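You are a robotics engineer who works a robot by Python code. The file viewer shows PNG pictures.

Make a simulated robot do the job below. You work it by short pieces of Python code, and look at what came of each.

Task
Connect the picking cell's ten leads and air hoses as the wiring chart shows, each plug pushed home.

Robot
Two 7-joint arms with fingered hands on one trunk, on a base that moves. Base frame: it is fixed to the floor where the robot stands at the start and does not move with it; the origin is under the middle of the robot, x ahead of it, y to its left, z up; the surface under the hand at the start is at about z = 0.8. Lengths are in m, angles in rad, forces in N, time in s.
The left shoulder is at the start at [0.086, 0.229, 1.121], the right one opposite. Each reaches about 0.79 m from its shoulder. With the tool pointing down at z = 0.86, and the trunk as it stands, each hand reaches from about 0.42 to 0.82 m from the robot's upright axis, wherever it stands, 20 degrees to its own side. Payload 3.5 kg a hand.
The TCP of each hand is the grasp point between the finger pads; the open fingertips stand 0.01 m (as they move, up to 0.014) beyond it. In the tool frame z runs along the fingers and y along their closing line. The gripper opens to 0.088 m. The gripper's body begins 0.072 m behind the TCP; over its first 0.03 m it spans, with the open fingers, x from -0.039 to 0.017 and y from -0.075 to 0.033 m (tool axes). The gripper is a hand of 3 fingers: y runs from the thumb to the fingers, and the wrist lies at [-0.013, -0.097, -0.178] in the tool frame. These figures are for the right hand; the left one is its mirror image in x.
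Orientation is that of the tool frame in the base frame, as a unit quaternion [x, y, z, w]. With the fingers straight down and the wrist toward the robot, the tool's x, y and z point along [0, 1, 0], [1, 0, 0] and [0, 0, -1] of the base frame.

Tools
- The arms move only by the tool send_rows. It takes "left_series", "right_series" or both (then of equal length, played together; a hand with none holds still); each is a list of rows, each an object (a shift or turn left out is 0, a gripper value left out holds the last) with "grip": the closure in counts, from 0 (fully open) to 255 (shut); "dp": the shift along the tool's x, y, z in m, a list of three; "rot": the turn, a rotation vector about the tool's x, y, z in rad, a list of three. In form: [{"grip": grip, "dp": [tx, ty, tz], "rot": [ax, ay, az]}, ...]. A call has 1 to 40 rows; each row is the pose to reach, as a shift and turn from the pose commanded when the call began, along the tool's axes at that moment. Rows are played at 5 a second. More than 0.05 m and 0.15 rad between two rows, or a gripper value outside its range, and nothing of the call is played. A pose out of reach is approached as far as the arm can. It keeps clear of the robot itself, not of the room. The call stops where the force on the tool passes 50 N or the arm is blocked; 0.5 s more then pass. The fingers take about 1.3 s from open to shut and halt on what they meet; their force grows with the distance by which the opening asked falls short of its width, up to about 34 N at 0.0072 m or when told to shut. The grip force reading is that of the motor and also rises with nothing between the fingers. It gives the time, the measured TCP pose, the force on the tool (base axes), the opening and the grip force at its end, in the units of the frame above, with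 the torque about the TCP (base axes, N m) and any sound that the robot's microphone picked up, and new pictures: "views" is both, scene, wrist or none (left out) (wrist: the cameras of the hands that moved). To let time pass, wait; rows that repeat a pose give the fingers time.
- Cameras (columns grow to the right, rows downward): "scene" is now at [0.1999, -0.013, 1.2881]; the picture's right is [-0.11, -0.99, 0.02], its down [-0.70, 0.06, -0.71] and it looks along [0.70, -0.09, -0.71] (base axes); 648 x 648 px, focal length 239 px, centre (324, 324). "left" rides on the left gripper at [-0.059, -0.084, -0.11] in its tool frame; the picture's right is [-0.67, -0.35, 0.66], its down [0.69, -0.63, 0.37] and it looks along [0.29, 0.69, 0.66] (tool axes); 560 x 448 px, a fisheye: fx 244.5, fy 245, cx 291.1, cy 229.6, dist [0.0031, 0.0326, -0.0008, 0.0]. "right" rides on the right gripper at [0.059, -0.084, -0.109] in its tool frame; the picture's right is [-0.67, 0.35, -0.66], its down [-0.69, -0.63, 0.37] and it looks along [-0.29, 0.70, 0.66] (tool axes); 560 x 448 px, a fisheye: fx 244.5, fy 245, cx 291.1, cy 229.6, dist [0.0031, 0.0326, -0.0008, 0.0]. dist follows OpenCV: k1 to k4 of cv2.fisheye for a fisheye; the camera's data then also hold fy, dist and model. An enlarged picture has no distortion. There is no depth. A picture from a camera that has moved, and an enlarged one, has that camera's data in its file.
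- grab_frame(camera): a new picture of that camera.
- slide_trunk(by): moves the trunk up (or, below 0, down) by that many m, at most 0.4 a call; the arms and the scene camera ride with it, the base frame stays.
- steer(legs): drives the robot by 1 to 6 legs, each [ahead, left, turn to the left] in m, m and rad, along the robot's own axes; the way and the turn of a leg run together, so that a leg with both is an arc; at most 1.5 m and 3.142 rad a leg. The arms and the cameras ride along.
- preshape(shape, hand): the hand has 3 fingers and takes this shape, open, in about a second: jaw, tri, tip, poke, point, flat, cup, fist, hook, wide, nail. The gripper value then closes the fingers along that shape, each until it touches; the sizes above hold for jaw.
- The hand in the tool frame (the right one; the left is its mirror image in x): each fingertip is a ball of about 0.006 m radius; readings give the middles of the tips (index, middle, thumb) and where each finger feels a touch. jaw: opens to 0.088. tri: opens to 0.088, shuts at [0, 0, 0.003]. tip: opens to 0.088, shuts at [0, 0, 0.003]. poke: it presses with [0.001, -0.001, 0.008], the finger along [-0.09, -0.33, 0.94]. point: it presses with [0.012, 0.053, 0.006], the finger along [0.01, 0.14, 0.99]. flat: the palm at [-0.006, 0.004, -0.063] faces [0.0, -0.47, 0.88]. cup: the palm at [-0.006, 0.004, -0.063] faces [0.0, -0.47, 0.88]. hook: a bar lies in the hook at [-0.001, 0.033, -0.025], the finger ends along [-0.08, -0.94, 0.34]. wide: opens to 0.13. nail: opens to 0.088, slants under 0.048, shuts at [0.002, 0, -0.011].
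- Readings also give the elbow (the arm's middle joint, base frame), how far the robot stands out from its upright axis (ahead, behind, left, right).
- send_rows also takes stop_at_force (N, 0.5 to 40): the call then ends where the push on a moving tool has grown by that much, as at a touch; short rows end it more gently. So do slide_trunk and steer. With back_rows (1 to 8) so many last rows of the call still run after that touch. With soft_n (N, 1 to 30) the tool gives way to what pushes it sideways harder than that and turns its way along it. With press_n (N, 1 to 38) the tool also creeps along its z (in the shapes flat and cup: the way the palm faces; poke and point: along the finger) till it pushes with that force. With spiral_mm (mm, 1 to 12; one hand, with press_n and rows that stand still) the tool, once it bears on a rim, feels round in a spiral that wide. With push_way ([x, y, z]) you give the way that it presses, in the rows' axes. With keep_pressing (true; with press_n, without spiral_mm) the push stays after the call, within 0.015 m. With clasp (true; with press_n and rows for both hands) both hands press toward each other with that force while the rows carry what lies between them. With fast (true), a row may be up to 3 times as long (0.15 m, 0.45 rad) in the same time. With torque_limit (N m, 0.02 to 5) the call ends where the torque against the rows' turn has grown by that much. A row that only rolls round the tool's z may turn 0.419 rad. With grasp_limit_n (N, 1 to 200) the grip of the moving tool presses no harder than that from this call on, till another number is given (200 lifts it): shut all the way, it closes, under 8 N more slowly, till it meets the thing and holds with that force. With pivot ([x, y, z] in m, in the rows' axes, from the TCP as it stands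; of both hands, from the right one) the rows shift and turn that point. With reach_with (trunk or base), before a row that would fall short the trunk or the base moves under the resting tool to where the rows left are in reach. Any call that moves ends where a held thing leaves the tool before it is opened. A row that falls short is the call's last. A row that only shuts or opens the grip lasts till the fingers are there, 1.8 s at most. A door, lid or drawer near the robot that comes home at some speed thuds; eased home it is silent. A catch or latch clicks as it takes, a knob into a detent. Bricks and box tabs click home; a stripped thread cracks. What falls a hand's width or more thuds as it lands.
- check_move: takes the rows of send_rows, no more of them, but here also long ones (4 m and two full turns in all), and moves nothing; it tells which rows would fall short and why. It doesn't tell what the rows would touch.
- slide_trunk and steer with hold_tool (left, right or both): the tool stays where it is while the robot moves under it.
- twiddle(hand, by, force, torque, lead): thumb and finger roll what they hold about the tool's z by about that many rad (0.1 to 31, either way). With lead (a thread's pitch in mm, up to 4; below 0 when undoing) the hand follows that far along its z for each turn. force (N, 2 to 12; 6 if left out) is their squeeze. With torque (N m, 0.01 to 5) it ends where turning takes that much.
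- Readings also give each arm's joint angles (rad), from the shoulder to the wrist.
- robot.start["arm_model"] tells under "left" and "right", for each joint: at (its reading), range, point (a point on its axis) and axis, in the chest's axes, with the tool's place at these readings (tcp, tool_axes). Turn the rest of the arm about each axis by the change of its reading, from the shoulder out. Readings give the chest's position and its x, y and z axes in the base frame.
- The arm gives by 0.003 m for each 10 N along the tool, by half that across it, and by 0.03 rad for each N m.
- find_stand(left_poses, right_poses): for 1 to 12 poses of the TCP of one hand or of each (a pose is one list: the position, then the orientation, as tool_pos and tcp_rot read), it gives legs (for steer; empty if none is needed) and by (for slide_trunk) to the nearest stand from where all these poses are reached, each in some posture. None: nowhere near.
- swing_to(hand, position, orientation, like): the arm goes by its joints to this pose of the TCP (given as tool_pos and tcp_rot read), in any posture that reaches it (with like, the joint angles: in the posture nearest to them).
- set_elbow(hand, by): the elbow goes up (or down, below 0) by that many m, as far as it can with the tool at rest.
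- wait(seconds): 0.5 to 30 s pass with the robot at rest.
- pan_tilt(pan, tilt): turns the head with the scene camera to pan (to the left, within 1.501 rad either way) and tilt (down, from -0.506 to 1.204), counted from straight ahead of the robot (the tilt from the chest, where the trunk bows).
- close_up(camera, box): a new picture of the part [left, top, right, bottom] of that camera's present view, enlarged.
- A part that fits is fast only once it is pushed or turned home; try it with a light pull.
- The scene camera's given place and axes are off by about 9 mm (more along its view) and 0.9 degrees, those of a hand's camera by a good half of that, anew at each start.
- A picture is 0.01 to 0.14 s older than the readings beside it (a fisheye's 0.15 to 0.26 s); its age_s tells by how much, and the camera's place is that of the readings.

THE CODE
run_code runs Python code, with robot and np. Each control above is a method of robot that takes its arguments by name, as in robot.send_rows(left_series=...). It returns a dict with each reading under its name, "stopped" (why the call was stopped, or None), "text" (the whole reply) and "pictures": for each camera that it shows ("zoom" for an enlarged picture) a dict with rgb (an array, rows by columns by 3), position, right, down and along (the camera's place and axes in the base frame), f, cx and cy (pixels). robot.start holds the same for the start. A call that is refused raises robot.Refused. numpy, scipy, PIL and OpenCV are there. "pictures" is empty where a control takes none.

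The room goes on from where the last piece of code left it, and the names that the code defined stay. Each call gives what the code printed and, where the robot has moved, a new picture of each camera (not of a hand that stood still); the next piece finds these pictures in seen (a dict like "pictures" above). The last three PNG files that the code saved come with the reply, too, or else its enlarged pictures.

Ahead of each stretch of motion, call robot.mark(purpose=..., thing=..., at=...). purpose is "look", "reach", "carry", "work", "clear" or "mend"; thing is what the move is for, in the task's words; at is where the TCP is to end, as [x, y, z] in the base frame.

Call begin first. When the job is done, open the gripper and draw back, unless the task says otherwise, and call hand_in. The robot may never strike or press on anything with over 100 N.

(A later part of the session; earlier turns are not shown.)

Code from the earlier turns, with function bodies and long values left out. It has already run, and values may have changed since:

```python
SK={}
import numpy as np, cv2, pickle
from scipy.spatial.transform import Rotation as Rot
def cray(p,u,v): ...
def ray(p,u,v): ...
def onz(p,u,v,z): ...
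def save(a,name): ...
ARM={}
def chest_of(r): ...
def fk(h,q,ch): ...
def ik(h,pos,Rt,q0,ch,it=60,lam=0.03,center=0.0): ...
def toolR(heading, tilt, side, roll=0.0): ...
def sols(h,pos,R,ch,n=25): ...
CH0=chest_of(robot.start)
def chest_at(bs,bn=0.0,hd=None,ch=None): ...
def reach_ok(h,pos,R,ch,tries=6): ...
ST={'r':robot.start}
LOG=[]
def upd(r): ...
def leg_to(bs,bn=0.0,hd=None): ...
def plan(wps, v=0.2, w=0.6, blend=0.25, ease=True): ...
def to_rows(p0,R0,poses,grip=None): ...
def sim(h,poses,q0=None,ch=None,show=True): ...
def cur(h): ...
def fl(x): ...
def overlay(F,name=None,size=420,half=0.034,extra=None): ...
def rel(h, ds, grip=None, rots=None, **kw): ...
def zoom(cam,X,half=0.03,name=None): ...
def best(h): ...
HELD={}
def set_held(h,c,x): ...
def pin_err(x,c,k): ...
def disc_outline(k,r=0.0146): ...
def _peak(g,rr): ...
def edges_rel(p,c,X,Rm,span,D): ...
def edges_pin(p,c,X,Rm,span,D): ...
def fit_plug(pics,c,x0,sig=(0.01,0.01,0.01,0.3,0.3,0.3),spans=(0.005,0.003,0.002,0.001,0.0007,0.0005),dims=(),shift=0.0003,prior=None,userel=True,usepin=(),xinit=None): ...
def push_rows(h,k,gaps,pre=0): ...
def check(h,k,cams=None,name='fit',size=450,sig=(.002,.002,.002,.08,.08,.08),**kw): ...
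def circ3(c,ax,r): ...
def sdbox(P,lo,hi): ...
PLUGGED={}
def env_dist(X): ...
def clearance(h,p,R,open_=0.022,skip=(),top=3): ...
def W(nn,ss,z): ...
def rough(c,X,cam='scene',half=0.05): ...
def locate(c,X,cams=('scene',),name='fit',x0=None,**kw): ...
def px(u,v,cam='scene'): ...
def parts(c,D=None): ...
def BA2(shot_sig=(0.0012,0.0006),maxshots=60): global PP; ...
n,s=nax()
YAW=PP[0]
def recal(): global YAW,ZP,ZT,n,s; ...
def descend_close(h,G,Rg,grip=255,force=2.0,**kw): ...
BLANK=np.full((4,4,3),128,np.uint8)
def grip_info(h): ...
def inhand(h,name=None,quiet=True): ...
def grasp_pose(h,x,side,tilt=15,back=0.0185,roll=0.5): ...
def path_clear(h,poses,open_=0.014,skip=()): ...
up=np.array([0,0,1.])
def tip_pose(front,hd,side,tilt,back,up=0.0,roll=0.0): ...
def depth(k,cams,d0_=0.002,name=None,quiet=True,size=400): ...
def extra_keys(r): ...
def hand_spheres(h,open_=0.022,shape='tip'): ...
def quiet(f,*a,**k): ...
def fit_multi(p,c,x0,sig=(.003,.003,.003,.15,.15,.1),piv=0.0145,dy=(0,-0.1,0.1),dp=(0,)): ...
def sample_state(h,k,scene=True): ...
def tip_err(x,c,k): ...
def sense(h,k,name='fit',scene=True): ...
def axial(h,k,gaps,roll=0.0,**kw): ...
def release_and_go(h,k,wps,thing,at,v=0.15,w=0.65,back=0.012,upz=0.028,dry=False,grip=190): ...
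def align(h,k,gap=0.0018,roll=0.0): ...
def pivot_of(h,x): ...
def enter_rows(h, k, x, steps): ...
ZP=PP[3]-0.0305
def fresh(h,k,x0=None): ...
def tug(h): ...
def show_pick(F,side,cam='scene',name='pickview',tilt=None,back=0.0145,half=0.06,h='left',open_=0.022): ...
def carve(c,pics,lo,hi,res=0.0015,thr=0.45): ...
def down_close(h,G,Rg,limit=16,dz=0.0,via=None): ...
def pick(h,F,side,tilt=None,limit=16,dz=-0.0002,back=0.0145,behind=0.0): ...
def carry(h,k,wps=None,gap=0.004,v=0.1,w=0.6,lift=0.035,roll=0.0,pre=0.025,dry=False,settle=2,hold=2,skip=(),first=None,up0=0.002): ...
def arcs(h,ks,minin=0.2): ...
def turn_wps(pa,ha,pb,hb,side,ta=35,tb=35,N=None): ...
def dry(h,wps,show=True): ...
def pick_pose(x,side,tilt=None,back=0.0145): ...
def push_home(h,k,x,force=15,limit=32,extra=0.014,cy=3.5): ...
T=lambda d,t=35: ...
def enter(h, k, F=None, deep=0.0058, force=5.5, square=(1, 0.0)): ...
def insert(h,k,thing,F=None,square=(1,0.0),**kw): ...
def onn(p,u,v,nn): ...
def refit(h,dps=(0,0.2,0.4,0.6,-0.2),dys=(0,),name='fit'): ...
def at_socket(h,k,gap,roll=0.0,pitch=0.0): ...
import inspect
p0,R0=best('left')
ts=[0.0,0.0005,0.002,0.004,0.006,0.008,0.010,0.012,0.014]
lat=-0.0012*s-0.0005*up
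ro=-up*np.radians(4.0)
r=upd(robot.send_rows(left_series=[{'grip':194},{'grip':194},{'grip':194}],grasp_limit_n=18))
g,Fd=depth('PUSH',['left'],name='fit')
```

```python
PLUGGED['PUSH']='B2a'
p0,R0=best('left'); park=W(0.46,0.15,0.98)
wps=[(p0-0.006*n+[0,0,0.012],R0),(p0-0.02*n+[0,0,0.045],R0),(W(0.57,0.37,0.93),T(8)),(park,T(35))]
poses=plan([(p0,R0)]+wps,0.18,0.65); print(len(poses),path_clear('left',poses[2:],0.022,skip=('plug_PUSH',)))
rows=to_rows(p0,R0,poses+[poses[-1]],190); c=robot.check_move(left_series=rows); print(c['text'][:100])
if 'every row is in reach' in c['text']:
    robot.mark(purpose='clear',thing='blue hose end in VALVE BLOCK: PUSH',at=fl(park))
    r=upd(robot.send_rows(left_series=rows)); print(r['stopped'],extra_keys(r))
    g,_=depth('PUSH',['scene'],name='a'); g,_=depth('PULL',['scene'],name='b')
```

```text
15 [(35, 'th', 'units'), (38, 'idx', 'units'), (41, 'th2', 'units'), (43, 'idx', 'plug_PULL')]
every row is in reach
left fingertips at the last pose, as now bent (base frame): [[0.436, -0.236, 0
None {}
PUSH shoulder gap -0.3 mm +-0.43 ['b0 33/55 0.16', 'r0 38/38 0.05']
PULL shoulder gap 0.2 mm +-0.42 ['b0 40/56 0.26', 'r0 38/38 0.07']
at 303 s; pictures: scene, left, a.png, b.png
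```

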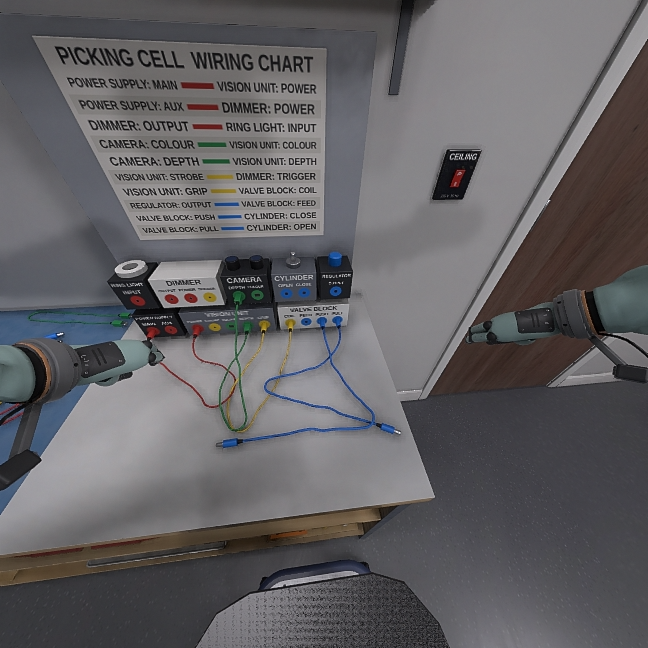

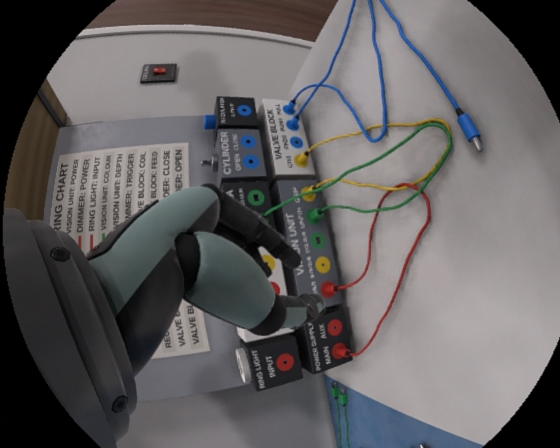

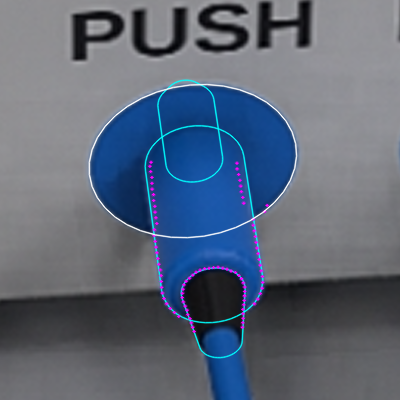

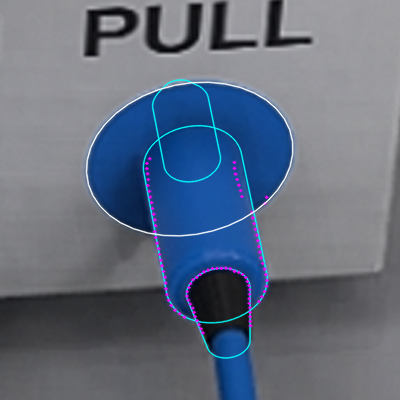

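```python
print(ST['r']['robot x, y, heading'], {k:v for k,v in ST['r'].items() if 'chest' in k or 'stands' in k or 'trunk' in k})
pz=quiet(zoom,'left',W(0.65,-0.3,ZP),0.25); save(pz['rgb'],'a')
```

```text
[-0.0631, -0.3921, -0.158] {'trunk travel left (down, up)': [-0.173, 0.282], 'stands out': [0.478, 0.25, 0.587, 0.597], 'chest position': [-0.0241, -0.3973, 1.0946], 'chest axes': [[0.9659, -0.1533, -0.2086], [0.1568, 0.9876, 0.0003], [0.206, -0.033, 0.978]]}
at 303 s; pictures: a.png
```

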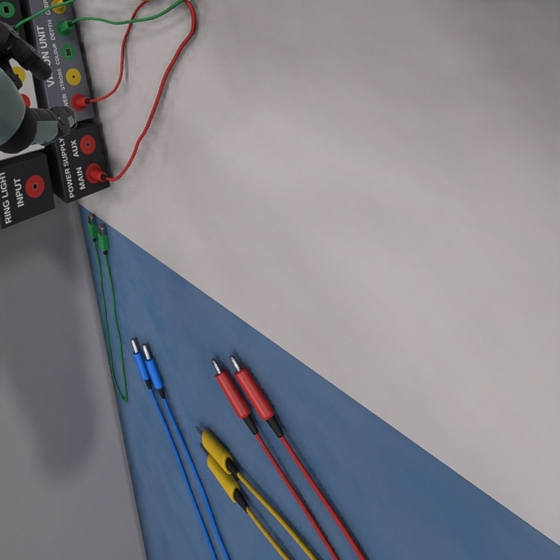

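```python
B1=[]
for uv in ((142,368),(153,372)):
    X=onz(pz,*uv,ZP) if False else None
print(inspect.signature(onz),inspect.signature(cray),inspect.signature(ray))
def zpx(p,u,v,z=None):
    z=ZP if z is None else z
    d=np.array(p['along'])+np.array(p['right'])*(u-p['cx'])/p['f']+np.array(p['down'])*(v-p['cy'])/p['f']; o=np.array(p['position'])
    return o+d*(z-o[2])/d[2]
for nm,(a_,b_) in dict(b1=((138,355),(146,380)),b2=((149,360),(158,390)),y1=((210,456),(238,497)),y2=((205,432),(230,468)),r1=((221,377),(246,418)),r2=((242,372),(270,418)),g1=((92,224),(95,240)),g2=((103,232),(106,250))).items():
    A,B=zpx(pz,*a_),zpx(pz,*b_); d=A-B; print(nm,round(A@n,3),round(A@s,3),round(np.degrees(np.arctan2(-d@s,d@n))))
for nm,(nn,ss,hd) in dict(b_far=(0.73,-0.28,-65),b_near=(0.70,-0.265,-65)).items():
    G,Rg=pick_pose(np.r_[W(nn,ss,ZP),YAW+np.radians(hd),0,0],1,35)
    print(nm,[(bs,reach_ok('right',G,Rg,chest_at(bs))) for bs in (-0.2,-0.25,-0.3,-0.35,-0.4,-0.45,-0.5)])
```

```text
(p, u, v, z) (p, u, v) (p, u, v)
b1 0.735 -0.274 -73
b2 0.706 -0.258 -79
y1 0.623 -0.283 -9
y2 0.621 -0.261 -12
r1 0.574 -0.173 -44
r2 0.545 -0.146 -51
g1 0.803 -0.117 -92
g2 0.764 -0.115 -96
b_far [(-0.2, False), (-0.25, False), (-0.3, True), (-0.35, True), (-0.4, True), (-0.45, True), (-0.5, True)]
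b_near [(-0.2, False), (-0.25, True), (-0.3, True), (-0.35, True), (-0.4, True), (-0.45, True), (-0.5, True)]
at 303 s; pictures: none, as the robot has not moved
```

```python
robot.mark(purpose='reach',thing='last blue hose (REGULATOR: OUTPUT to VALVE BLOCK: FEED)',at=fl(W(0.46,0.0,0.98)))
r=upd(robot.steer(legs=[leg_to(-0.33)])); print(r['stopped'],r['robot x, y, heading'],extra_keys(r))
pz=quiet(zoom,'scene',W(0.64,-0.45,ZP),0.42); save(pz['rgb'],'a')
```

```text
None [0.0534, 0.3323, -0.16] {}
at 307 s; pictures: scene, right, left, a.png
```

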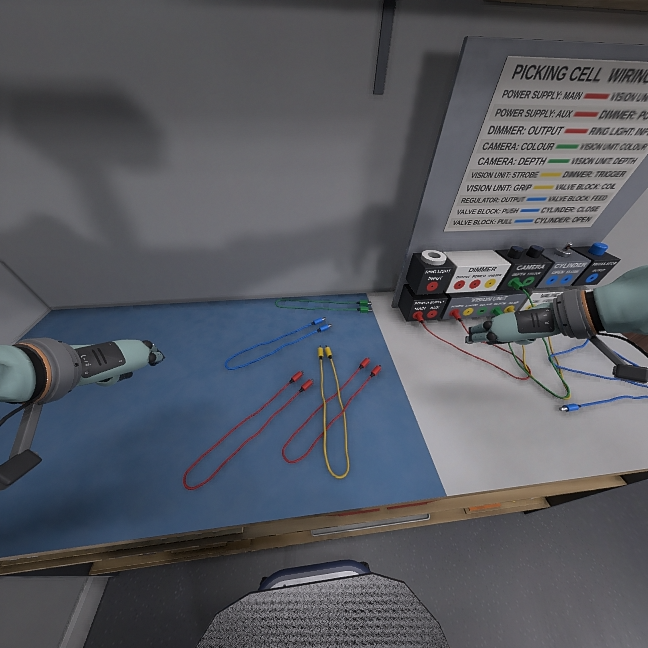

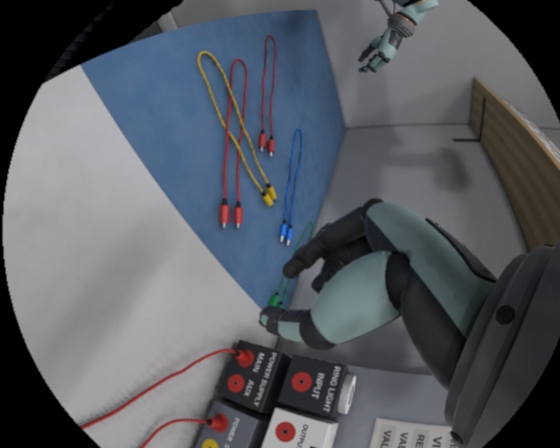

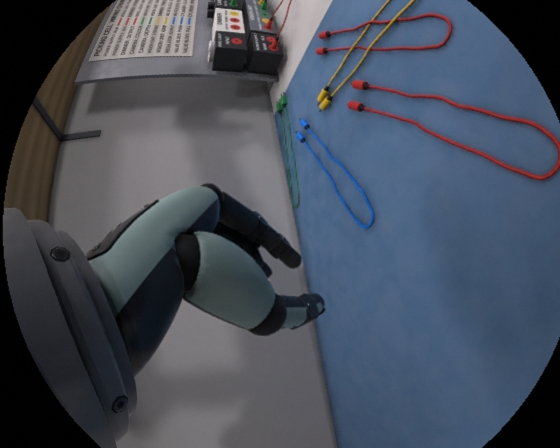

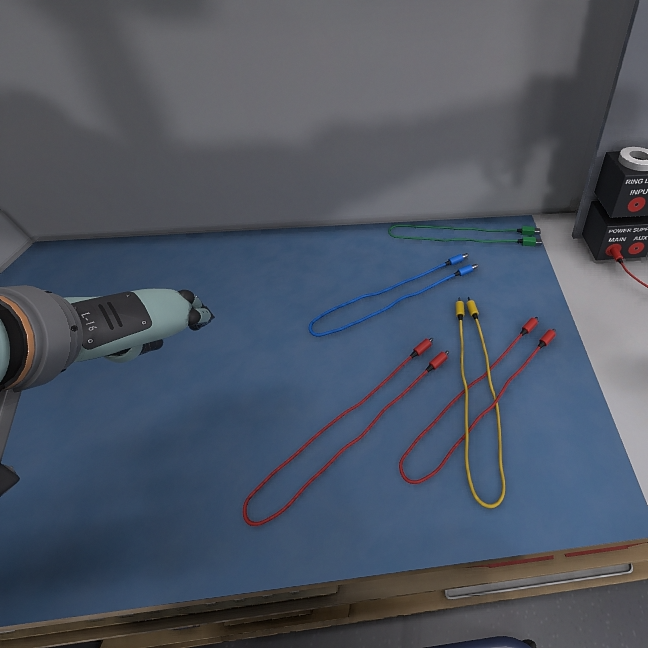

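```python
FF={}
for nm,c,uv in [('B1far','b',(454,260)),('B1near','b',(464,270)),('G2far','g',(529,231)),('G2near','g',(529,241))]:
    print(nm); FF[nm]=locate(c,zpx(pz,*uv),('scene',),name=None,dims=('R',))
F=FF['B1near']; F['x'][2]=ZP
a1=show_pick(F,1,tilt=35,name=None,h='right'); a2=overlay(F,size=500)
save(np.hstack([a1,a2]),'fit')
```

```text
B1far
front [0.737  0.1377 0.8075] hd,pitch,roll [-72.7  -2.2   0. ] sd [0.78 0.39 0.68] [0.4 0.4 0. ] inl ['b0 76/77 0.03', 'r0 34/40 0.09'] sh [[-0.0, 0.0]]
  n 0.706 s -0.253 hd rel -63.6
B1near
front [0.737  0.1377 0.8075] hd,pitch,roll [-72.7  -2.2   0. ] sd [0.78 0.39 0.68] [0.4 0.4 0. ] inl ['b0 76/77 0.03', 'r0 35/41 0.08'] sh [[-0.0, 0.0]]
  n 0.706 s -0.253 hd rel -63.6
G2far
front [ 0.778  -0.0086  0.8068] hd,pitch,roll [-106.    -2.4   -0.1] sd [0.82 0.53 0.67] [0.8 0.6 1.1] inl ['b0 66/79 0.04', 'r0 27/38 0.09'] sh [[-0.0, 0.1]]
  n 0.770 s -0.115 hd rel -96.9
G2near
front [ 0.778  -0.0086  0.8068] hd,pitch,roll [-105.7   -2.6   -0.2] sd [0.82 0.53 0.67] [0.7 0.6 1.1] inl ['b0 67/79 0.04', 'r0 26/39 0.10'] sh [[-0.0, 0.1]]
  n 0.770 s -0.115 hd rel -96.6
at 307 s; pictures: fit.png
```

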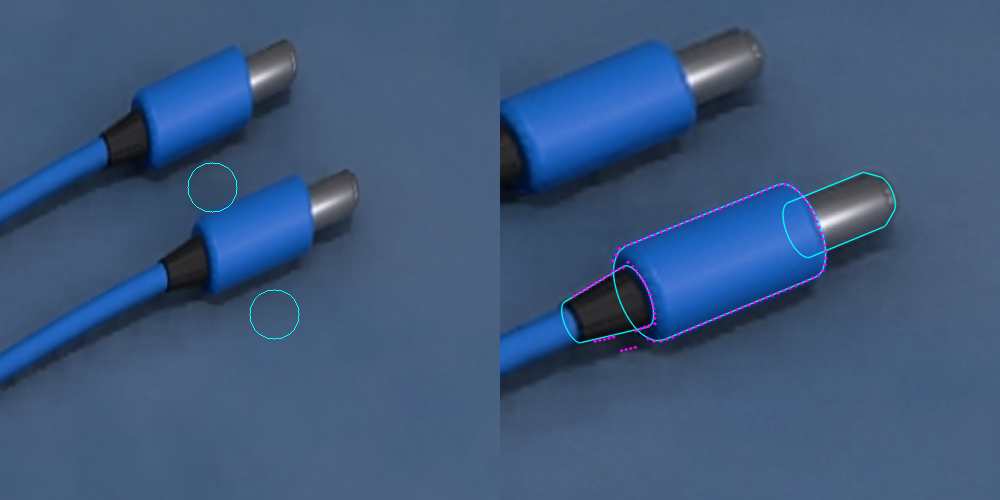

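```python
G,Rg=pick_pose(F['x'],1,35)
p0,R0=best('right'); print(p0@n,p0@s,p0[2]); print(np.array([n,s,up])@R0)
wps=[(G+[0,0,0.06]-0.01*n,Rg),(G+[0,0,0.018],Rg)]
poses=plan([(p0,R0)]+wps,0.16,0.6); print(len(poses),path_clear('right',poses,0.022))
rows=to_rows(p0,R0,poses+[poses[-1]]*2,196); c=robot.check_move(right_series=rows); print(c['text'][:200])
sim('right',poses+[(G,Rg)])
```

```text
fix r119 [ 2.   0.1 -4.5  1.3 -0.3  1.6] ['RING', 'D_OUT', 'AUX', 'MAIN', 'V_POW'] rms 0.42
0.46584563927611794 -0.012163548671550365 0.9820757967314665
[[-0.853   0.1616  0.4964]
 [-0.1383 -0.9869  0.0835]
 [-0.5033 -0.0026 -0.8641]]
15 [(38, 'pip', 'table'), (47, 'th3', 'table'), (59, 'mcp', 'table'), (66, 'cam', 'table')]
right hand would fall short: row 10, 11, 12, 13, 14, 15, 16, 17 (row 10: joint 5, 7 at its end (1 is at the shoulder); short by 0.031 m and 0.087 rad; another posture of the arm reaches the last pose;
0 [ 2.24  1.95 -2.11  2.16 -1.26  0.71  1.76] elb [ 0.09 -0.2   1.19] 0.0 0.0
4 [ 1.66  1.53 -1.49  2.15 -2.24  0.77  2.97] elb [ 0.21 -0.19  1.17] 0.0 0.001
8 [ 1.34  0.92 -1.02  1.8  -2.83  1.44  2.97] elb [ 0.33 -0.12  1.05] 0.005 0.032
12 [ 1.56  0.39 -1.14  0.94 -2.83  1.4   2.97] elb [0.41 0.04 1.05] 0.027 0.147
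15 [ 1.54  0.21 -1.11  0.6  -2.83  1.2   2.97] elb [0.41 0.09 1.03] 0.034 0.143
at 307 s; pictures: scene, 1213_zoom.png, 1214_zoom.png, 1215_zoom.png
```

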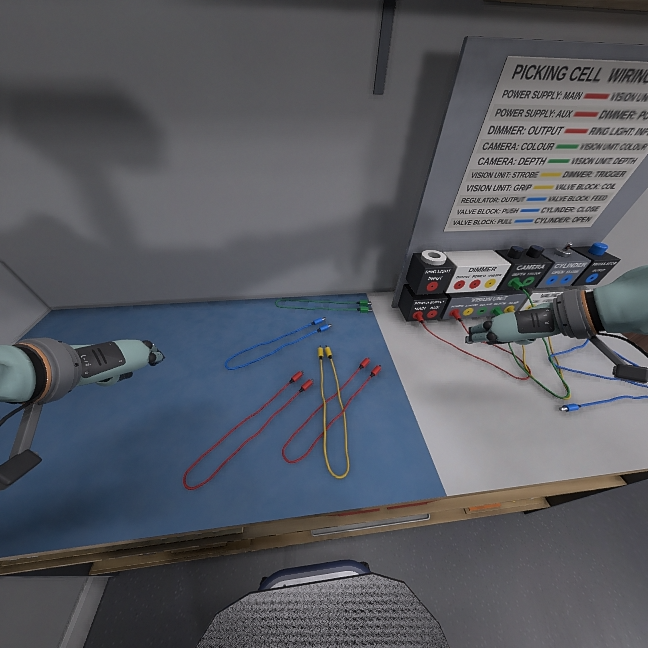

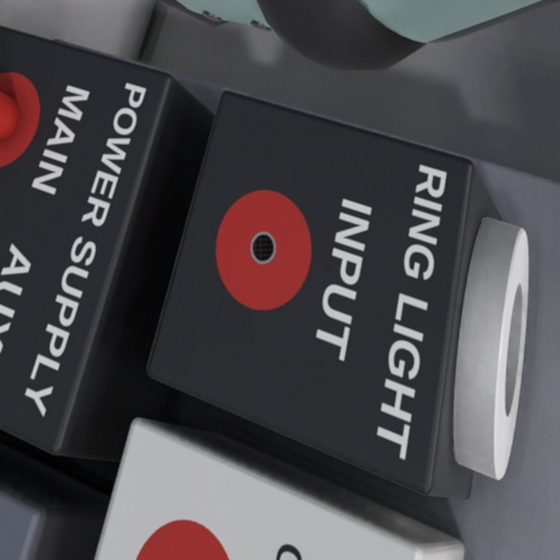

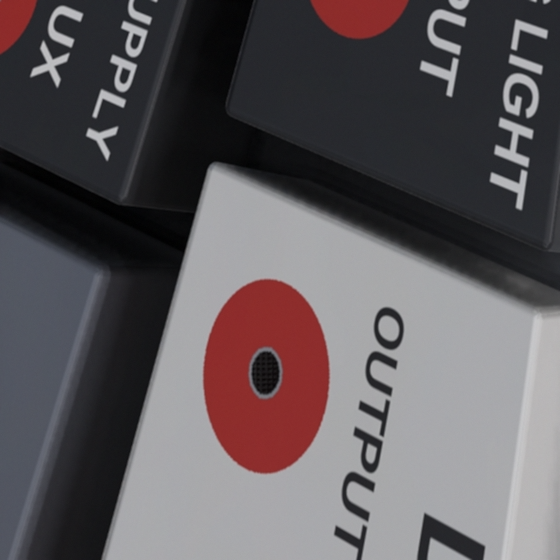

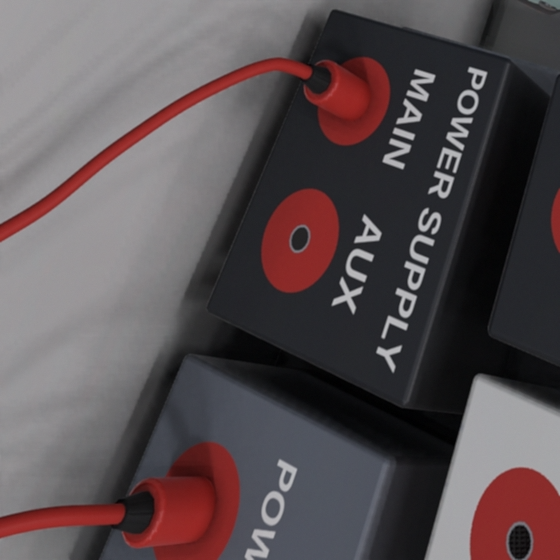

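```python
np.set_printoptions(linewidth=200,suppress=True,precision=2)
print(ARM['right']['rng'].T); ch=chest_at(-0.33)
def show_sols(h,p,R,ch,N=30):
    S=sols(h,p,R,ch,N); S=sorted(S,key=lambda t:t[0][5]); seen_=[]
    for q,P in S:
        if all(np.abs(q-q2).max()>0.5 for q2 in seen_): seen_.append(q); print('   ',q,'elb z',round(P[3][2],2))
    return seen_
print('pick'); Sp=show_sols('right',G,Rg,ch)
Gi,Ri=tip_pose(SK['FEED'],YAW,1,35,0.0145)
for bs in (0.0,0.1,0.2,0.3):
    print('FEED',bs); show_sols('right',Gi,Ri,chest_at(bs))
for L in LOG:
    if L.get('right_gripper_force',0)>20 and L.get('heard'): print(L['clock'],L['right_joint angles'])
save(BLANK,'b')
```

```text
[[-1.15 -0.4  -2.57  0.03 -2.86 -2.86 -3.  ]
 [ 2.97  2.57  2.57  2.51  2.86  2.86  3.  ]]
pick
    [ 1.19  0.13 -0.55  1.02  0.36 -1.46  0.54] elb z 0.94
    [ 1.4   0.34 -1.1   1.03  0.76 -1.4   0.85] elb z 0.99
    [ 1.13 -0.28  0.24  1.01 -0.33 -1.26  0.01] elb z 0.92
    [ 2.05  0.16 -2.53  1.02  1.55 -0.68  1.25] elb z 1.14
    [ 2.05  0.16 -2.54  1.02 -1.93  0.67 -2.24] elb z 1.14
    [ 1.67  0.4  -1.66  1.03 -2.71  1.19 -2.72] elb z 1.07
    [ 1.15 -0.34  0.37  1.01  2.05  1.2   2.42] elb z 0.92
FEED 0.0
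    [ 1.24  0.53  1.01  0.61  1.03 -2.01 -1.69] elb z 0.99
    [ 1.47  0.48  1.76  0.62  0.21 -1.99 -1.96] elb z 1.03
    [ 1.13  0.65  0.48  0.6   1.5  -1.86 -1.63] elb z 0.98
    [ 1.68  0.62  2.53  0.61 -0.73 -1.72 -2.27] elb z 1.08
    [ 1.12  0.92 -0.42  0.6   2.24 -1.5  -1.72] elb z 1.01
    [ 1.22  1.02 -0.92  0.61  2.64 -1.34 -1.85] elb z 1.04
    [ 1.53  1.06 -1.94  0.62 -0.28  1.2   0.31] elb z 1.09
    [ 1.34  1.07 -1.35  0.62 -0.84  1.25  0.47] elb z 1.06
    [ 1.67  0.96 -2.52  0.61  0.27  1.27  0.12] elb z 1.1
    [ 1.1   0.86 -0.23  0.6  -1.98  1.57  0.53] elb z 1.0
    [ 1.43  0.47  1.63  0.62  2.15  2.02 -0.11] elb z 1.02
FEED 0.1
    [ 1.48  0.11  1.59  1.05  0.43 -2.14 -1.81] elb z 1.0
    [ 1.11  0.27  0.78  1.04  1.2  -2.07 -1.4 ] elb z 0.93
    [ 0.96  0.67 -0.02  1.03  1.75 -1.57 -1.35] elb z 0.94
    [ 1.15  1.04 -0.9   1.05  2.35 -1.04 -1.59] elb z 1.03
    [ 1.87  0.97 -2.5   1.04 -2.3  -0.85 -2.49] elb z 1.15
    [ 1.42  1.13 -1.48  1.05  2.82 -0.84 -1.87] elb z 1.08
    [ 1.64  1.11 -1.92  1.05 -0.28  0.77  0.6 ] elb z 1.12
    [ 1.88  0.95 -2.53  1.04  0.43  0.87  0.18] elb z 1.16
    [ 1.33  1.12 -1.3   1.05 -0.95  0.89  0.9 ] elb z 1.07
    [ 0.97  0.78 -0.22  1.03 -2.08  1.43  0.94] elb z 0.96
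    [ 0.98  0.49  0.31  1.04 -2.74  1.81  0.67] elb z 0.92
    [1.14 0.23 0.86 1.05 2.83 2.1  0.27] elb z 0.93
    [ 1.49  0.11  1.62  1.05  2.07  2.13 -0.16] elb z 1.01
FEED 0.2
    [ 1.59 -0.15  1.7   1.23  0.24 -2.   -1.88] elb z 1.01
    [ 1.02  0.16  0.49  1.22  1.21 -1.91 -1.24] elb z 0.9
    [ 0.95  0.5  -0.05  1.21  1.54 -1.54 -1.16] elb z 0.92
    [ 1.08  0.85 -0.66  1.22  1.88 -1.07 -1.22] elb z 0.98
    [ 1.99  0.82 -2.54  1.22 -2.16 -0.62 -2.64] elb z 1.18
    [ 1.75  1.   -1.99  1.23 -0.22  0.49  0.81] elb z 1.13
    [ 1.99  0.83 -2.53  1.22  0.65  0.61  0.2 ] elb z 1.18
    [ 1.18  0.94 -0.92  1.22 -1.58  0.9   1.37] elb z 1.02
    [ 0.97  0.63 -0.24  1.21 -2.28  1.38  1.2 ] elb z 0.93
    [1.11 0.03 0.74 1.22 2.83 2.02 0.46] elb z 0.91
    [ 1.52 -0.16  1.57  1.23  2.14  2.04 -0.02] elb z 1.0
FEED 0.3
    [ 1.25 -0.27  0.95  1.26  0.65 -1.9  -1.45] elb z 0.94
    [ 1.84 -0.31  2.05  1.26 -0.13 -1.67 -2.09] elb z 1.06
    [ 1.27  0.78 -0.99  1.26  1.77 -0.83 -1.01] elb z 1.01
    [ 2.04  0.64 -2.51  1.25 -2.02 -0.45 -2.72] elb z 1.18
    [ 1.79  0.83 -1.95  1.26  2.83 -0.31 -1.74] elb z 1.13
    [ 1.75  0.85 -1.88  1.27 -0.63  0.33  1.35] elb z 1.12
    [ 1.59  0.87 -1.6   1.27 -1.15  0.46  1.64] elb z 1.09
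    [ 2.05  0.63 -2.54  1.25  0.94  0.47  0.17] elb z 1.18
    [ 1.33  0.82 -1.12  1.26 -1.69  0.75  1.71] elb z 1.03
    [ 1.03  0.47 -0.33  1.25 -2.44  1.32  1.41] elb z 0.93
    [ 1.12 -0.14  0.64  1.25  2.82  1.86  0.67] elb z 0.91
99.5 [1.257, 0.848, -0.941, 1.166, 2.068, -0.976, -1.299]
141.8 [1.728, 0.939, -2.155, 0.801, -0.183, 1.115, 0.464]
at 307 s; pictures: none, as the robot has not moved
```

```python
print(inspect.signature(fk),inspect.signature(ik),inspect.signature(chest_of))
q0=np.array(ST['r']['right_joint angles']); chn=chest_of(ST['r']); Pt=G+[0,0,0.05]
q1,ep,er,P=ik('right',Pt,Rg,np.array([1.4,0.4,-1.1,1.05,0.8,-1.35,0.85]),chn); print(q1,ep,er)
out=fk('right',q0,chn); print([np.shape(o) for o in out])
for u in np.linspace(0,1,11):
    o=fk('right',q0+(q1-q0)*u,chn); p,R=o[0],o[1]
    print(round(u,1),np.array([p@n,p@s,p[2]]).round(3),clearance('right',p,R,0.024,top=2))
```

```text
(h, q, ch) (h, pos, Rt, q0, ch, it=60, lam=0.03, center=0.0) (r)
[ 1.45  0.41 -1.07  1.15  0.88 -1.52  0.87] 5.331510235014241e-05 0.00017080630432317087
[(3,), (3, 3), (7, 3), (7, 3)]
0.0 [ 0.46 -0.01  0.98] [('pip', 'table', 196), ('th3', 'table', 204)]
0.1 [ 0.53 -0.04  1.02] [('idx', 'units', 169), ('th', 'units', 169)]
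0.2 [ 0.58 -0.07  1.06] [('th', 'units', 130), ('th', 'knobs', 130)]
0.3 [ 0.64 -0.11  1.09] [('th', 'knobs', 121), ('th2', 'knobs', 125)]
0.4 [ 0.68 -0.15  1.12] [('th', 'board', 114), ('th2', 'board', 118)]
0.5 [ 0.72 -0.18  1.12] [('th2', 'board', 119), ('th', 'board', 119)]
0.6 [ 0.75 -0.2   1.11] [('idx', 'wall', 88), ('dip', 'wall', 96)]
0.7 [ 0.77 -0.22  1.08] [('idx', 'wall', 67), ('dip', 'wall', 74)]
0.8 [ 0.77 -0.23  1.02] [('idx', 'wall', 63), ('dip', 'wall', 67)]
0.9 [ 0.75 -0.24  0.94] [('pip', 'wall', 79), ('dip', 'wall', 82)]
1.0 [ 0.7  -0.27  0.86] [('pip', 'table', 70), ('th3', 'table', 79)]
at 307 s; pictures: none, as the robot has not moved
```

```python
robot.mark(purpose='reach',thing='end of the last blue hose',at=fl(G))
r=upd(robot.swing_to(hand='right',position=fl(Pt),orientation=fl(Rot.from_matrix(Rg).as_quat()),like=fl(q1))); print(r['stopped'],r['right_joint angles'])
p0,R0=cur('right'); poses=plan([(p0,R0),(G+[0,0,0.018],Rg)],0.06,0.6)
r=upd(robot.send_rows(right_series=to_rows(p0,R0,poses+[poses[-1]]*2,196))); print(r['stopped'],r['right_width'])
F=locate('b',None,('right',),x0=F['x'])
Ff=locate('b',None,('right',),x0=np.r_[W(0.737,-0.268,ZP),F['x'][3:]],name='b')
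```

```text
None [1.421, 0.412, -1.026, 1.183, 0.855, -1.559, 0.855]
None 0.0203
front [0.74 0.14 0.81] hd,pitch,roll [-74.8   0.1   0. ] sd [0.25 0.34 0.28] [0.2 0.2 0. ] inl ['b0 79/79 0.03', 'r0 32/34 0.05'] sh [[-0.1, -0.0]]
  n 0.706 s -0.253 hd rel -65.7
front [0.77 0.15 0.81] hd,pitch,roll [-73.9   0.2  -0. ] sd [0.31 0.34 0.28] [0.2 0.2 0. ] inl ['b0 73/76 0.03', 'r0 37/37 0.04'] sh [[-0.1, -0.0]]
  n 0.737 s -0.267 hd rel -64.7
at 312 s; pictures: scene, right, fit.png, b.png
```

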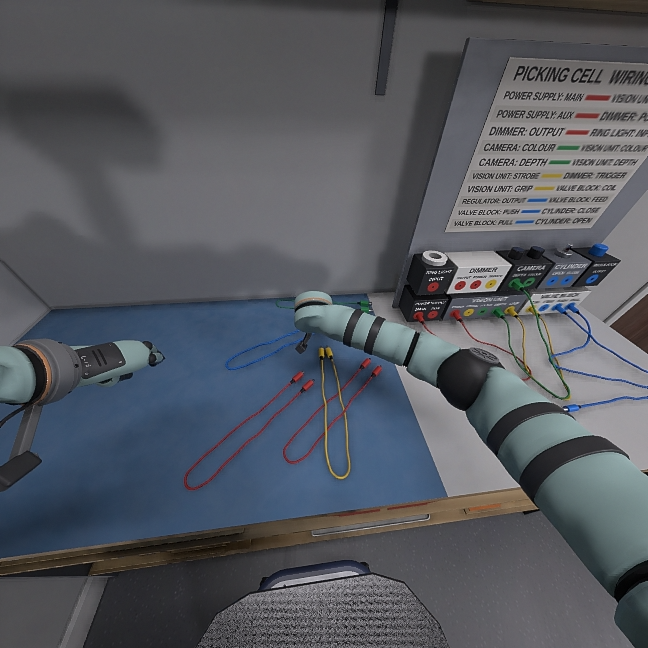

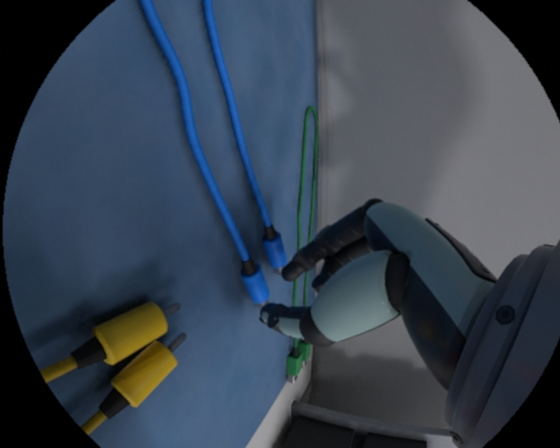

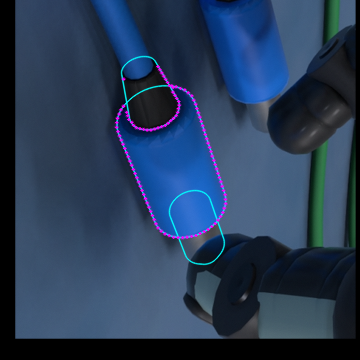

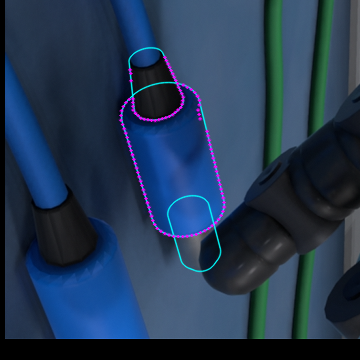

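```python
np.set_printoptions(linewidth=200,suppress=True,precision=4)
print(F['x'])
ok=pick('right',F,1,tilt=35,limit=18,dz=0.0); print(ok)
```

```text
[ 0.7375  0.1378  0.807  -1.3059  0.0017  0.    ]
moved [-1.4  1.1  0.4] [ 1.5 -0.5  0. ] ['b0 44/45 0.02', 'r0 36/37 0.09'] tcp err [-2.3 -0.2  1.1]
gf 17.7 w 0.0092 F [0.2, -0.5, 1.2]
   idx tip [-14.2   9.9   1.6] touch [-14.6   6.4   1.1]
   mid tip [-35.5  -3.   45.8] touch None
   th tip [-14.2  -9.3   2.3] touch [-15.4  -5.8   1.1]
True
at 315 s; pictures: scene, right, fit.png
```

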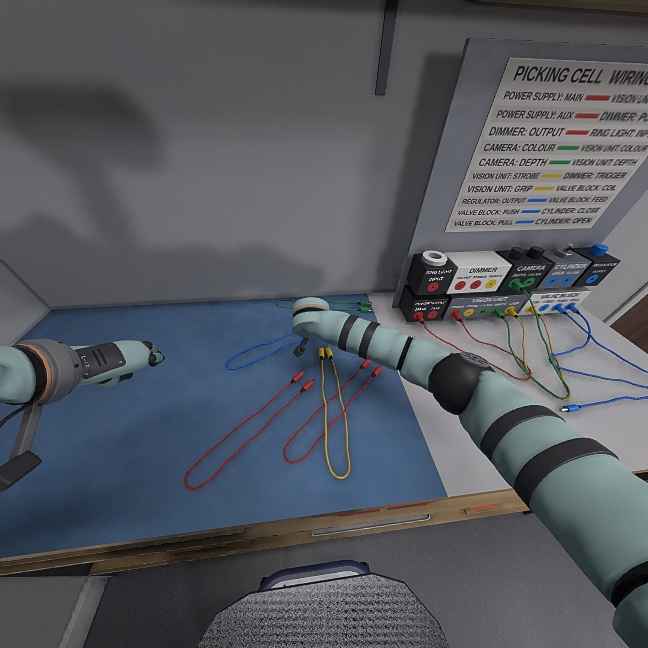

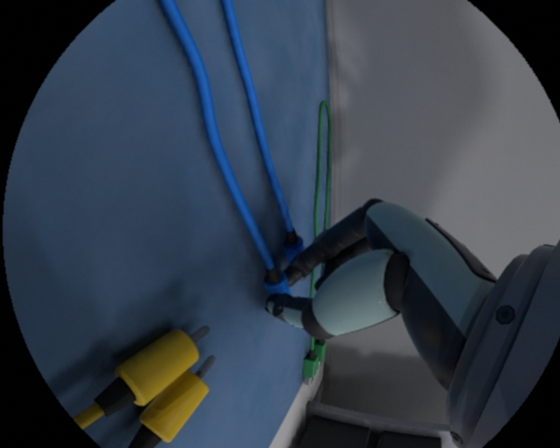

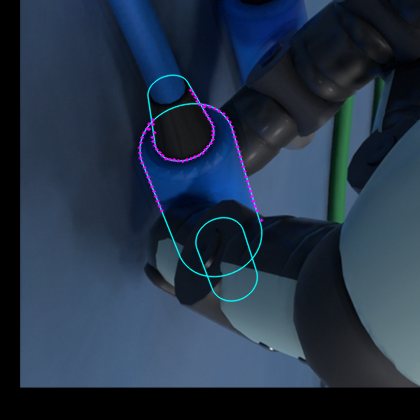

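```python
TR=lambda d,t=35:toolR(YAW+np.radians(d),np.radians(t),1)
p0,R0=best('right'); pe=W(0.53,-0.06,1.0)
wps=[(p0+[0,0,0.002],R0),(p0+[0,0,0.035],R0),(W(0.645,-0.22,0.95),TR(-62,48)),(pe,TR(-55,55))]
poses=[wps[0]]*2+plan(wps,0.11,0.5); print(len(poses),path_clear('right',poses[5:],0.014))
rows=to_rows(p0,R0,poses+[poses[-1]]*2); c=robot.check_move(right_series=rows); print(c['text'][:200]); sim('right',poses)
if 'every row is in reach' in c['text']:
    robot.mark(purpose='carry',thing='blue hose end to VALVE BLOCK: FEED',at=fl(pe))
    r=upd(robot.send_rows(right_series=rows)); print(r['stopped'],extra_keys(r)); Fh=refit('right'); grip_info('right')
```

```text
21 [(80, 'pip', 'table'), (88, 'th3', 'table'), (100, 'mcp', 'table'), (102, 'cam', 'table')]
every row is in reach
right fingertips at the last pose, as now bent (base frame): [[0.545, -0.021, 0.998], [0.517, 0.006, 1.032], [0.527, -0.029, 0.999]]
0 [ 1.37  0.35 -1.06  1.07  0.76 -1.45  0.88] elb [0.39 0.04 0.99] 0.0 0.0
4 [ 1.4   0.4  -1.02  1.18  0.83 -1.58  0.89] elb [0.39 0.02 1.  ] 0.0 0.0
8 [ 1.4   0.56 -0.99  1.53  0.94 -1.9   0.96] elb [ 0.38 -0.02  1.02] 0.0 0.0
12 [ 1.37  0.79 -0.97  1.87  1.06 -2.05  1.  ] elb [ 0.36 -0.08  1.04] 0.0 0.0
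16 [ 1.31  1.1  -0.95  2.18  1.12 -2.    1.  ] elb [ 0.3  -0.15  1.07] 0.0 0.0
20 [ 1.25  1.36 -0.91  2.36  1.11 -1.85  0.93] elb [ 0.24 -0.19  1.1 ] 0.0 0.0
stopped in row 22 (right hand): the held thing left the tool; the commanded pose is now the measured one {'heard': 'thud'}
yaw -45.4 pitch 5.3 roll -0.9 lean in hand 48.7 ['b0 38/70 0.24', 'r0 7/8 0.12']
gf 9.8 w 0.0 F [0.4, -0.7, 0.4]
   idx tip [-8.4  6.3 -2.8] touch None
   mid tip [-38.    1.1  32.4] touch None
   th tip [-10.3  -5.2  -1. ] touch None
at 320 s; pictures: scene, right, fit.png
```

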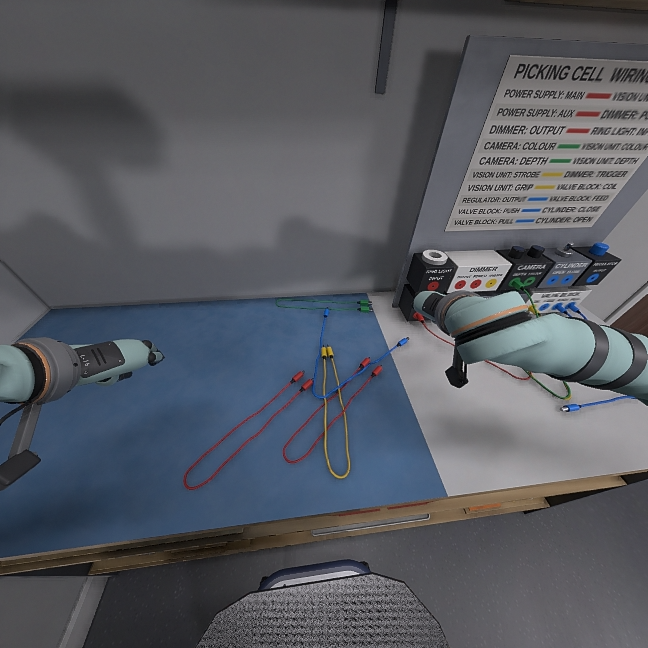

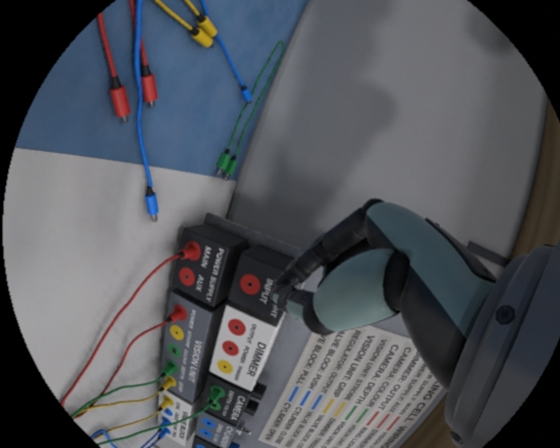

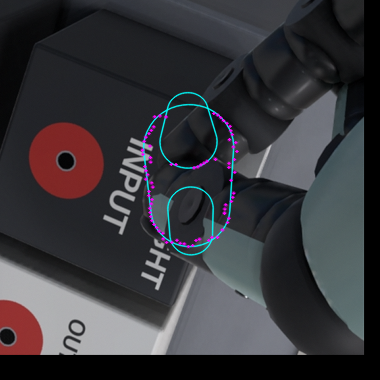

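```python
HELD.pop('right',None)
pz=quiet(zoom,'scene',W(0.6,-0.2,ZP),0.24); save(pz['rgb'],'a')
pw=quiet(zoom,'right',W(0.63,-0.17,ZP),0.2); save(pw['rgb'],'b')
print(ST['r']['right_joint angles'])
```

```text
[1.114, 1.243, -0.714, 2.354, 1.141, -1.984, 0.873]
at 320 s; pictures: a.png, b.png
```

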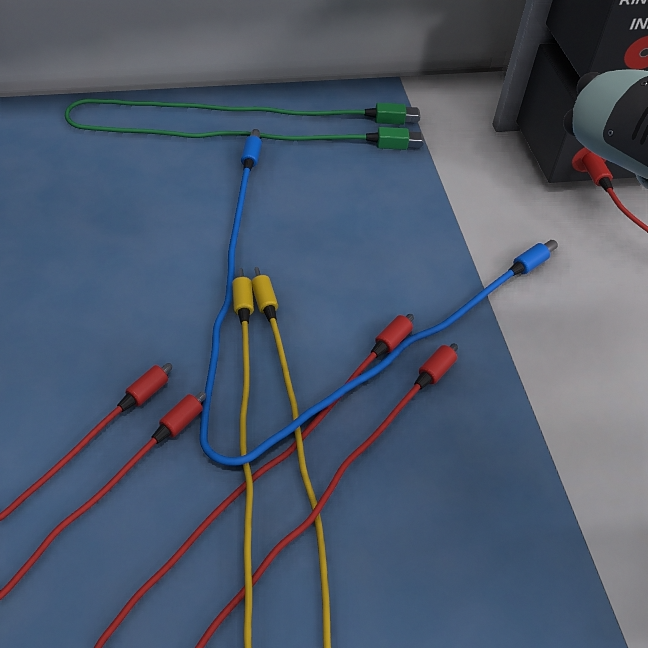

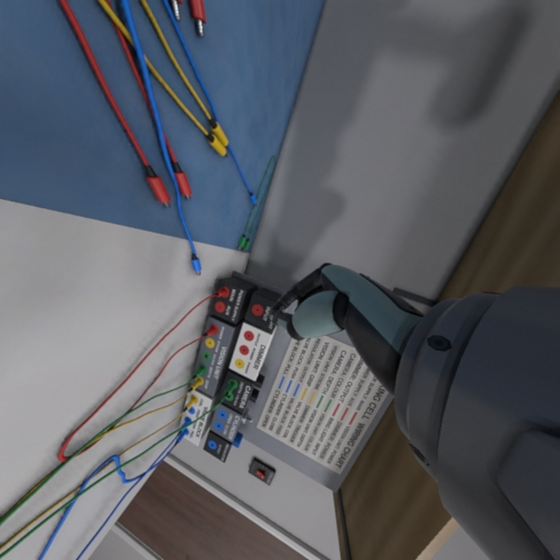

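```python
Fa=locate('b',zpx(pz,535,256),('scene',),name=None,dims=('R',)); Fb=locate('b',zpx(pz,252,150),('scene',),name=None,dims=('R',))
save(np.hstack([overlay(Fa,size=400),overlay(Fb,size=400)]),'fit')
chn=chest_of(ST['r']); print(ST['r']['chest position'],ST['r']['chest axes'],ST['r']['trunk travel left (down, up)'],ST['r']['left_joint angles'])
np.set_printoptions(precision=2)
for h,F_,sd in(('right',Fa,1),('left',Fb,-1)):
    x=F_['x'].copy(); x[2]=ZP; G_,R_=pick_pose(x,sd,35); print(h); show_sols(h,G_,R_,chn,20)
    p0,R0=cur(h); poses=plan([(p0,R0),(G_+[0,0,0.06],R_),(G_,R_)],0.2,0.7); dry(h,poses)
np.set_printoptions(precision=4)
```

```text
front [ 0.6304 -0.0552  0.8076] hd,pitch,roll [-67.9  -1.1  -0. ] sd [0.64 0.61 0.69] [0.2 0.4 0. ] inl ['b0 75/78 0.03', 'r0 25/34 0.11'] sh [[-0.0, -0.0]]
  n 0.631 s -0.045 hd rel -58.8
front [0.8062 0.1215 0.8076] hd,pitch,roll [-24.9   0.4  -0. ] sd [0.89 0.4  0.68] [0.2 0.3 0. ] inl ['b0 75/76 0.05', 'r0 36/37 0.06'] sh [[-0.0, 0.0]]
  n 0.777 s -0.248 hd rel -15.8
[0.0928, 0.3254, 1.0929] [[0.965, -0.1571, -0.2102], [0.1606, 0.987, -0.0005], [0.2075, -0.0333, 0.9777]] [-0.174, 0.281] [0.733, 1.421, -0.213, 2.494, 1.499, -1.517, 0.504]
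right
    [ 0.65  0.13  0.15  1.74  0.44 -1.57 -0.26] elb z 0.83
    [ 0.85 -0.32  0.67  1.75  0.14 -1.47 -0.83] elb z 0.86
    [ 0.86  0.92 -0.7   1.75  0.78 -1.36  0.56] elb z 0.95
    [0.67 0.03 0.25 1.74 2.59 1.56 1.84] elb z 0.83
every row is in reach
left
left hand would fall short: row 13, 14, 15, 16 (row 13: the arm is stretched; short by 0.029 m and 0.052 rad; the last pose is in reach with the trunk moved by -0.1 m; with reach_with the robot looks for a place from which the rows are in reach)
at 320 s; pictures: scene, fit.png
```

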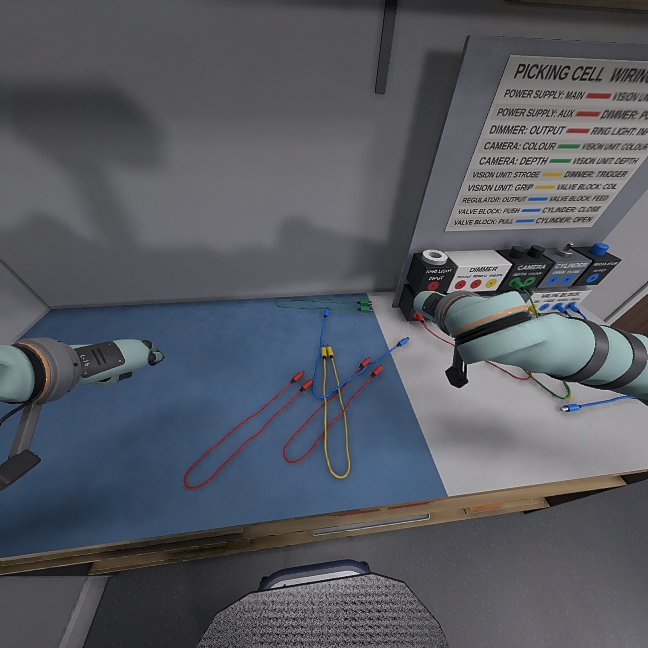

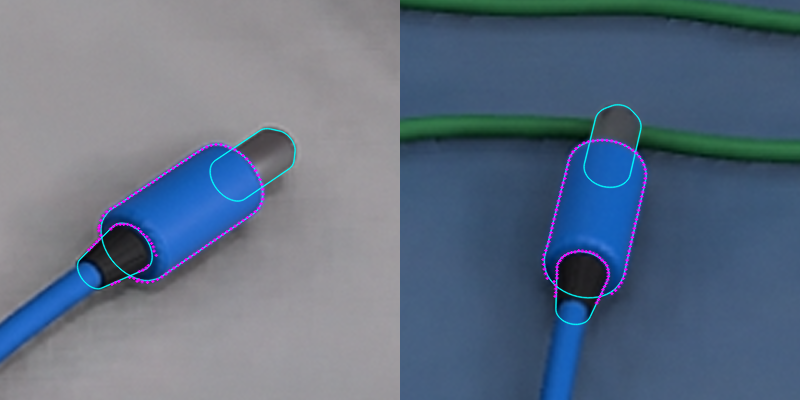

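```python
xa=Fa['x'].copy(); xa[2]=ZP; xb=Fb['x'].copy(); xb[2]=ZP
def margin(h,p,R,ch):
    wr=p+R@np.array([-0.013 if h=='right' else 0.013,-0.097,-0.178]); o=fk(h,np.zeros(7),ch); sh=o[2][1]
    return np.linalg.norm(wr-sh)
for bs in (-0.3,-0.25,-0.2,-0.15,-0.1,-0.05,0.0):
    out=[]
    for tl in (35,42):
        G_,R_=pick_pose(xb,-1,tl); out.append((tl,reach_ok('left',G_,R_,chest_at(bs)),round(margin('left',G_,R_,chest_at(bs)),3)))
    G_,R_=pick_pose(xa,1,35); print(bs,out,'right',reach_ok('right',G_,R_,chest_at(bs)),round(margin('right',G_,R_,chest_at(bs)),3))
print(CH0)
```

```text
-0.3 [(35, False, np.float64(0.662)), (42, False, np.float64(0.647))] right True 0.44
-0.25 [(35, False, np.float64(0.651)), (42, False, np.float64(0.636))] right True 0.446
-0.2 [(35, False, np.float64(0.644)), (42, False, np.float64(0.629))] right True 0.457
-0.15 [(35, False, np.float64(0.64)), (42, False, np.float64(0.625))] right True 0.474
-0.1 [(35, False, np.float64(0.641)), (42, False, np.float64(0.626))] right True 0.495
-0.05 [(35, False, np.float64(0.645)), (42, False, np.float64(0.631))] right True 0.519
0.0 [(35, False, np.float64(0.653)), (42, False, np.float64(0.639))] right True 0.548
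(array([[ 0.9776,  0.    ,  0.2103],
       [ 0.0003,  1.    , -0.0014],
       [-0.2103,  0.0014,  0.9776]]), array([ 0.0351, -0.0017,  1.0932]))
at 320 s; pictures: none, as the robot has not moved
```

```python
for bs,bn,hd in [(-0.15,0.0,-15),(-0.15,0.02,-12),(-0.15,0.025,-15),(-0.12,0.025,-10),(-0.15,0.03,-8),(-0.1,0.02,-15)]:
    ch=chest_at(bs,bn,YAW+np.radians(hd)); out=[]
    for tl in (35,38):
        G_,R_=pick_pose(xb,-1,tl); S=sols('left',G_,R_,ch,6); out.append((tl,round(float(margin('left',G_,R_,ch)),3),round(float(S[0][0][3]),2) if S else None))
    G_,R_=pick_pose(xa,1,35); print(bs,bn,hd,out,'right',round(float(margin('right',G_,R_,ch)),3))
pd=quiet(zoom,'scene',W(0.2,-0.33,0.6),0.5); save(pd['rgb'],'a')
```

```text
-0.15 0.0 -15 [(35, 0.581, 0.78), (38, 0.575, 0.85)] right 0.535
-0.15 0.02 -12 [(35, 0.573, 0.89), (38, 0.566, 0.93)] right 0.505
-0.15 0.025 -15 [(35, 0.557, 1.02), (38, 0.551, 1.06)] right 0.513
-0.12 0.025 -10 [(35, 0.576, 0.85), (38, 0.57, 0.91)] right 0.505
-0.15 0.03 -8 [(35, 0.578, 0.83), (38, 0.572, 0.89)] right 0.48
-0.1 0.02 -15 [(35, 0.565, 0.93), (38, 0.558, 1.0)] right 0.538
at 320 s; pictures: a.png
```

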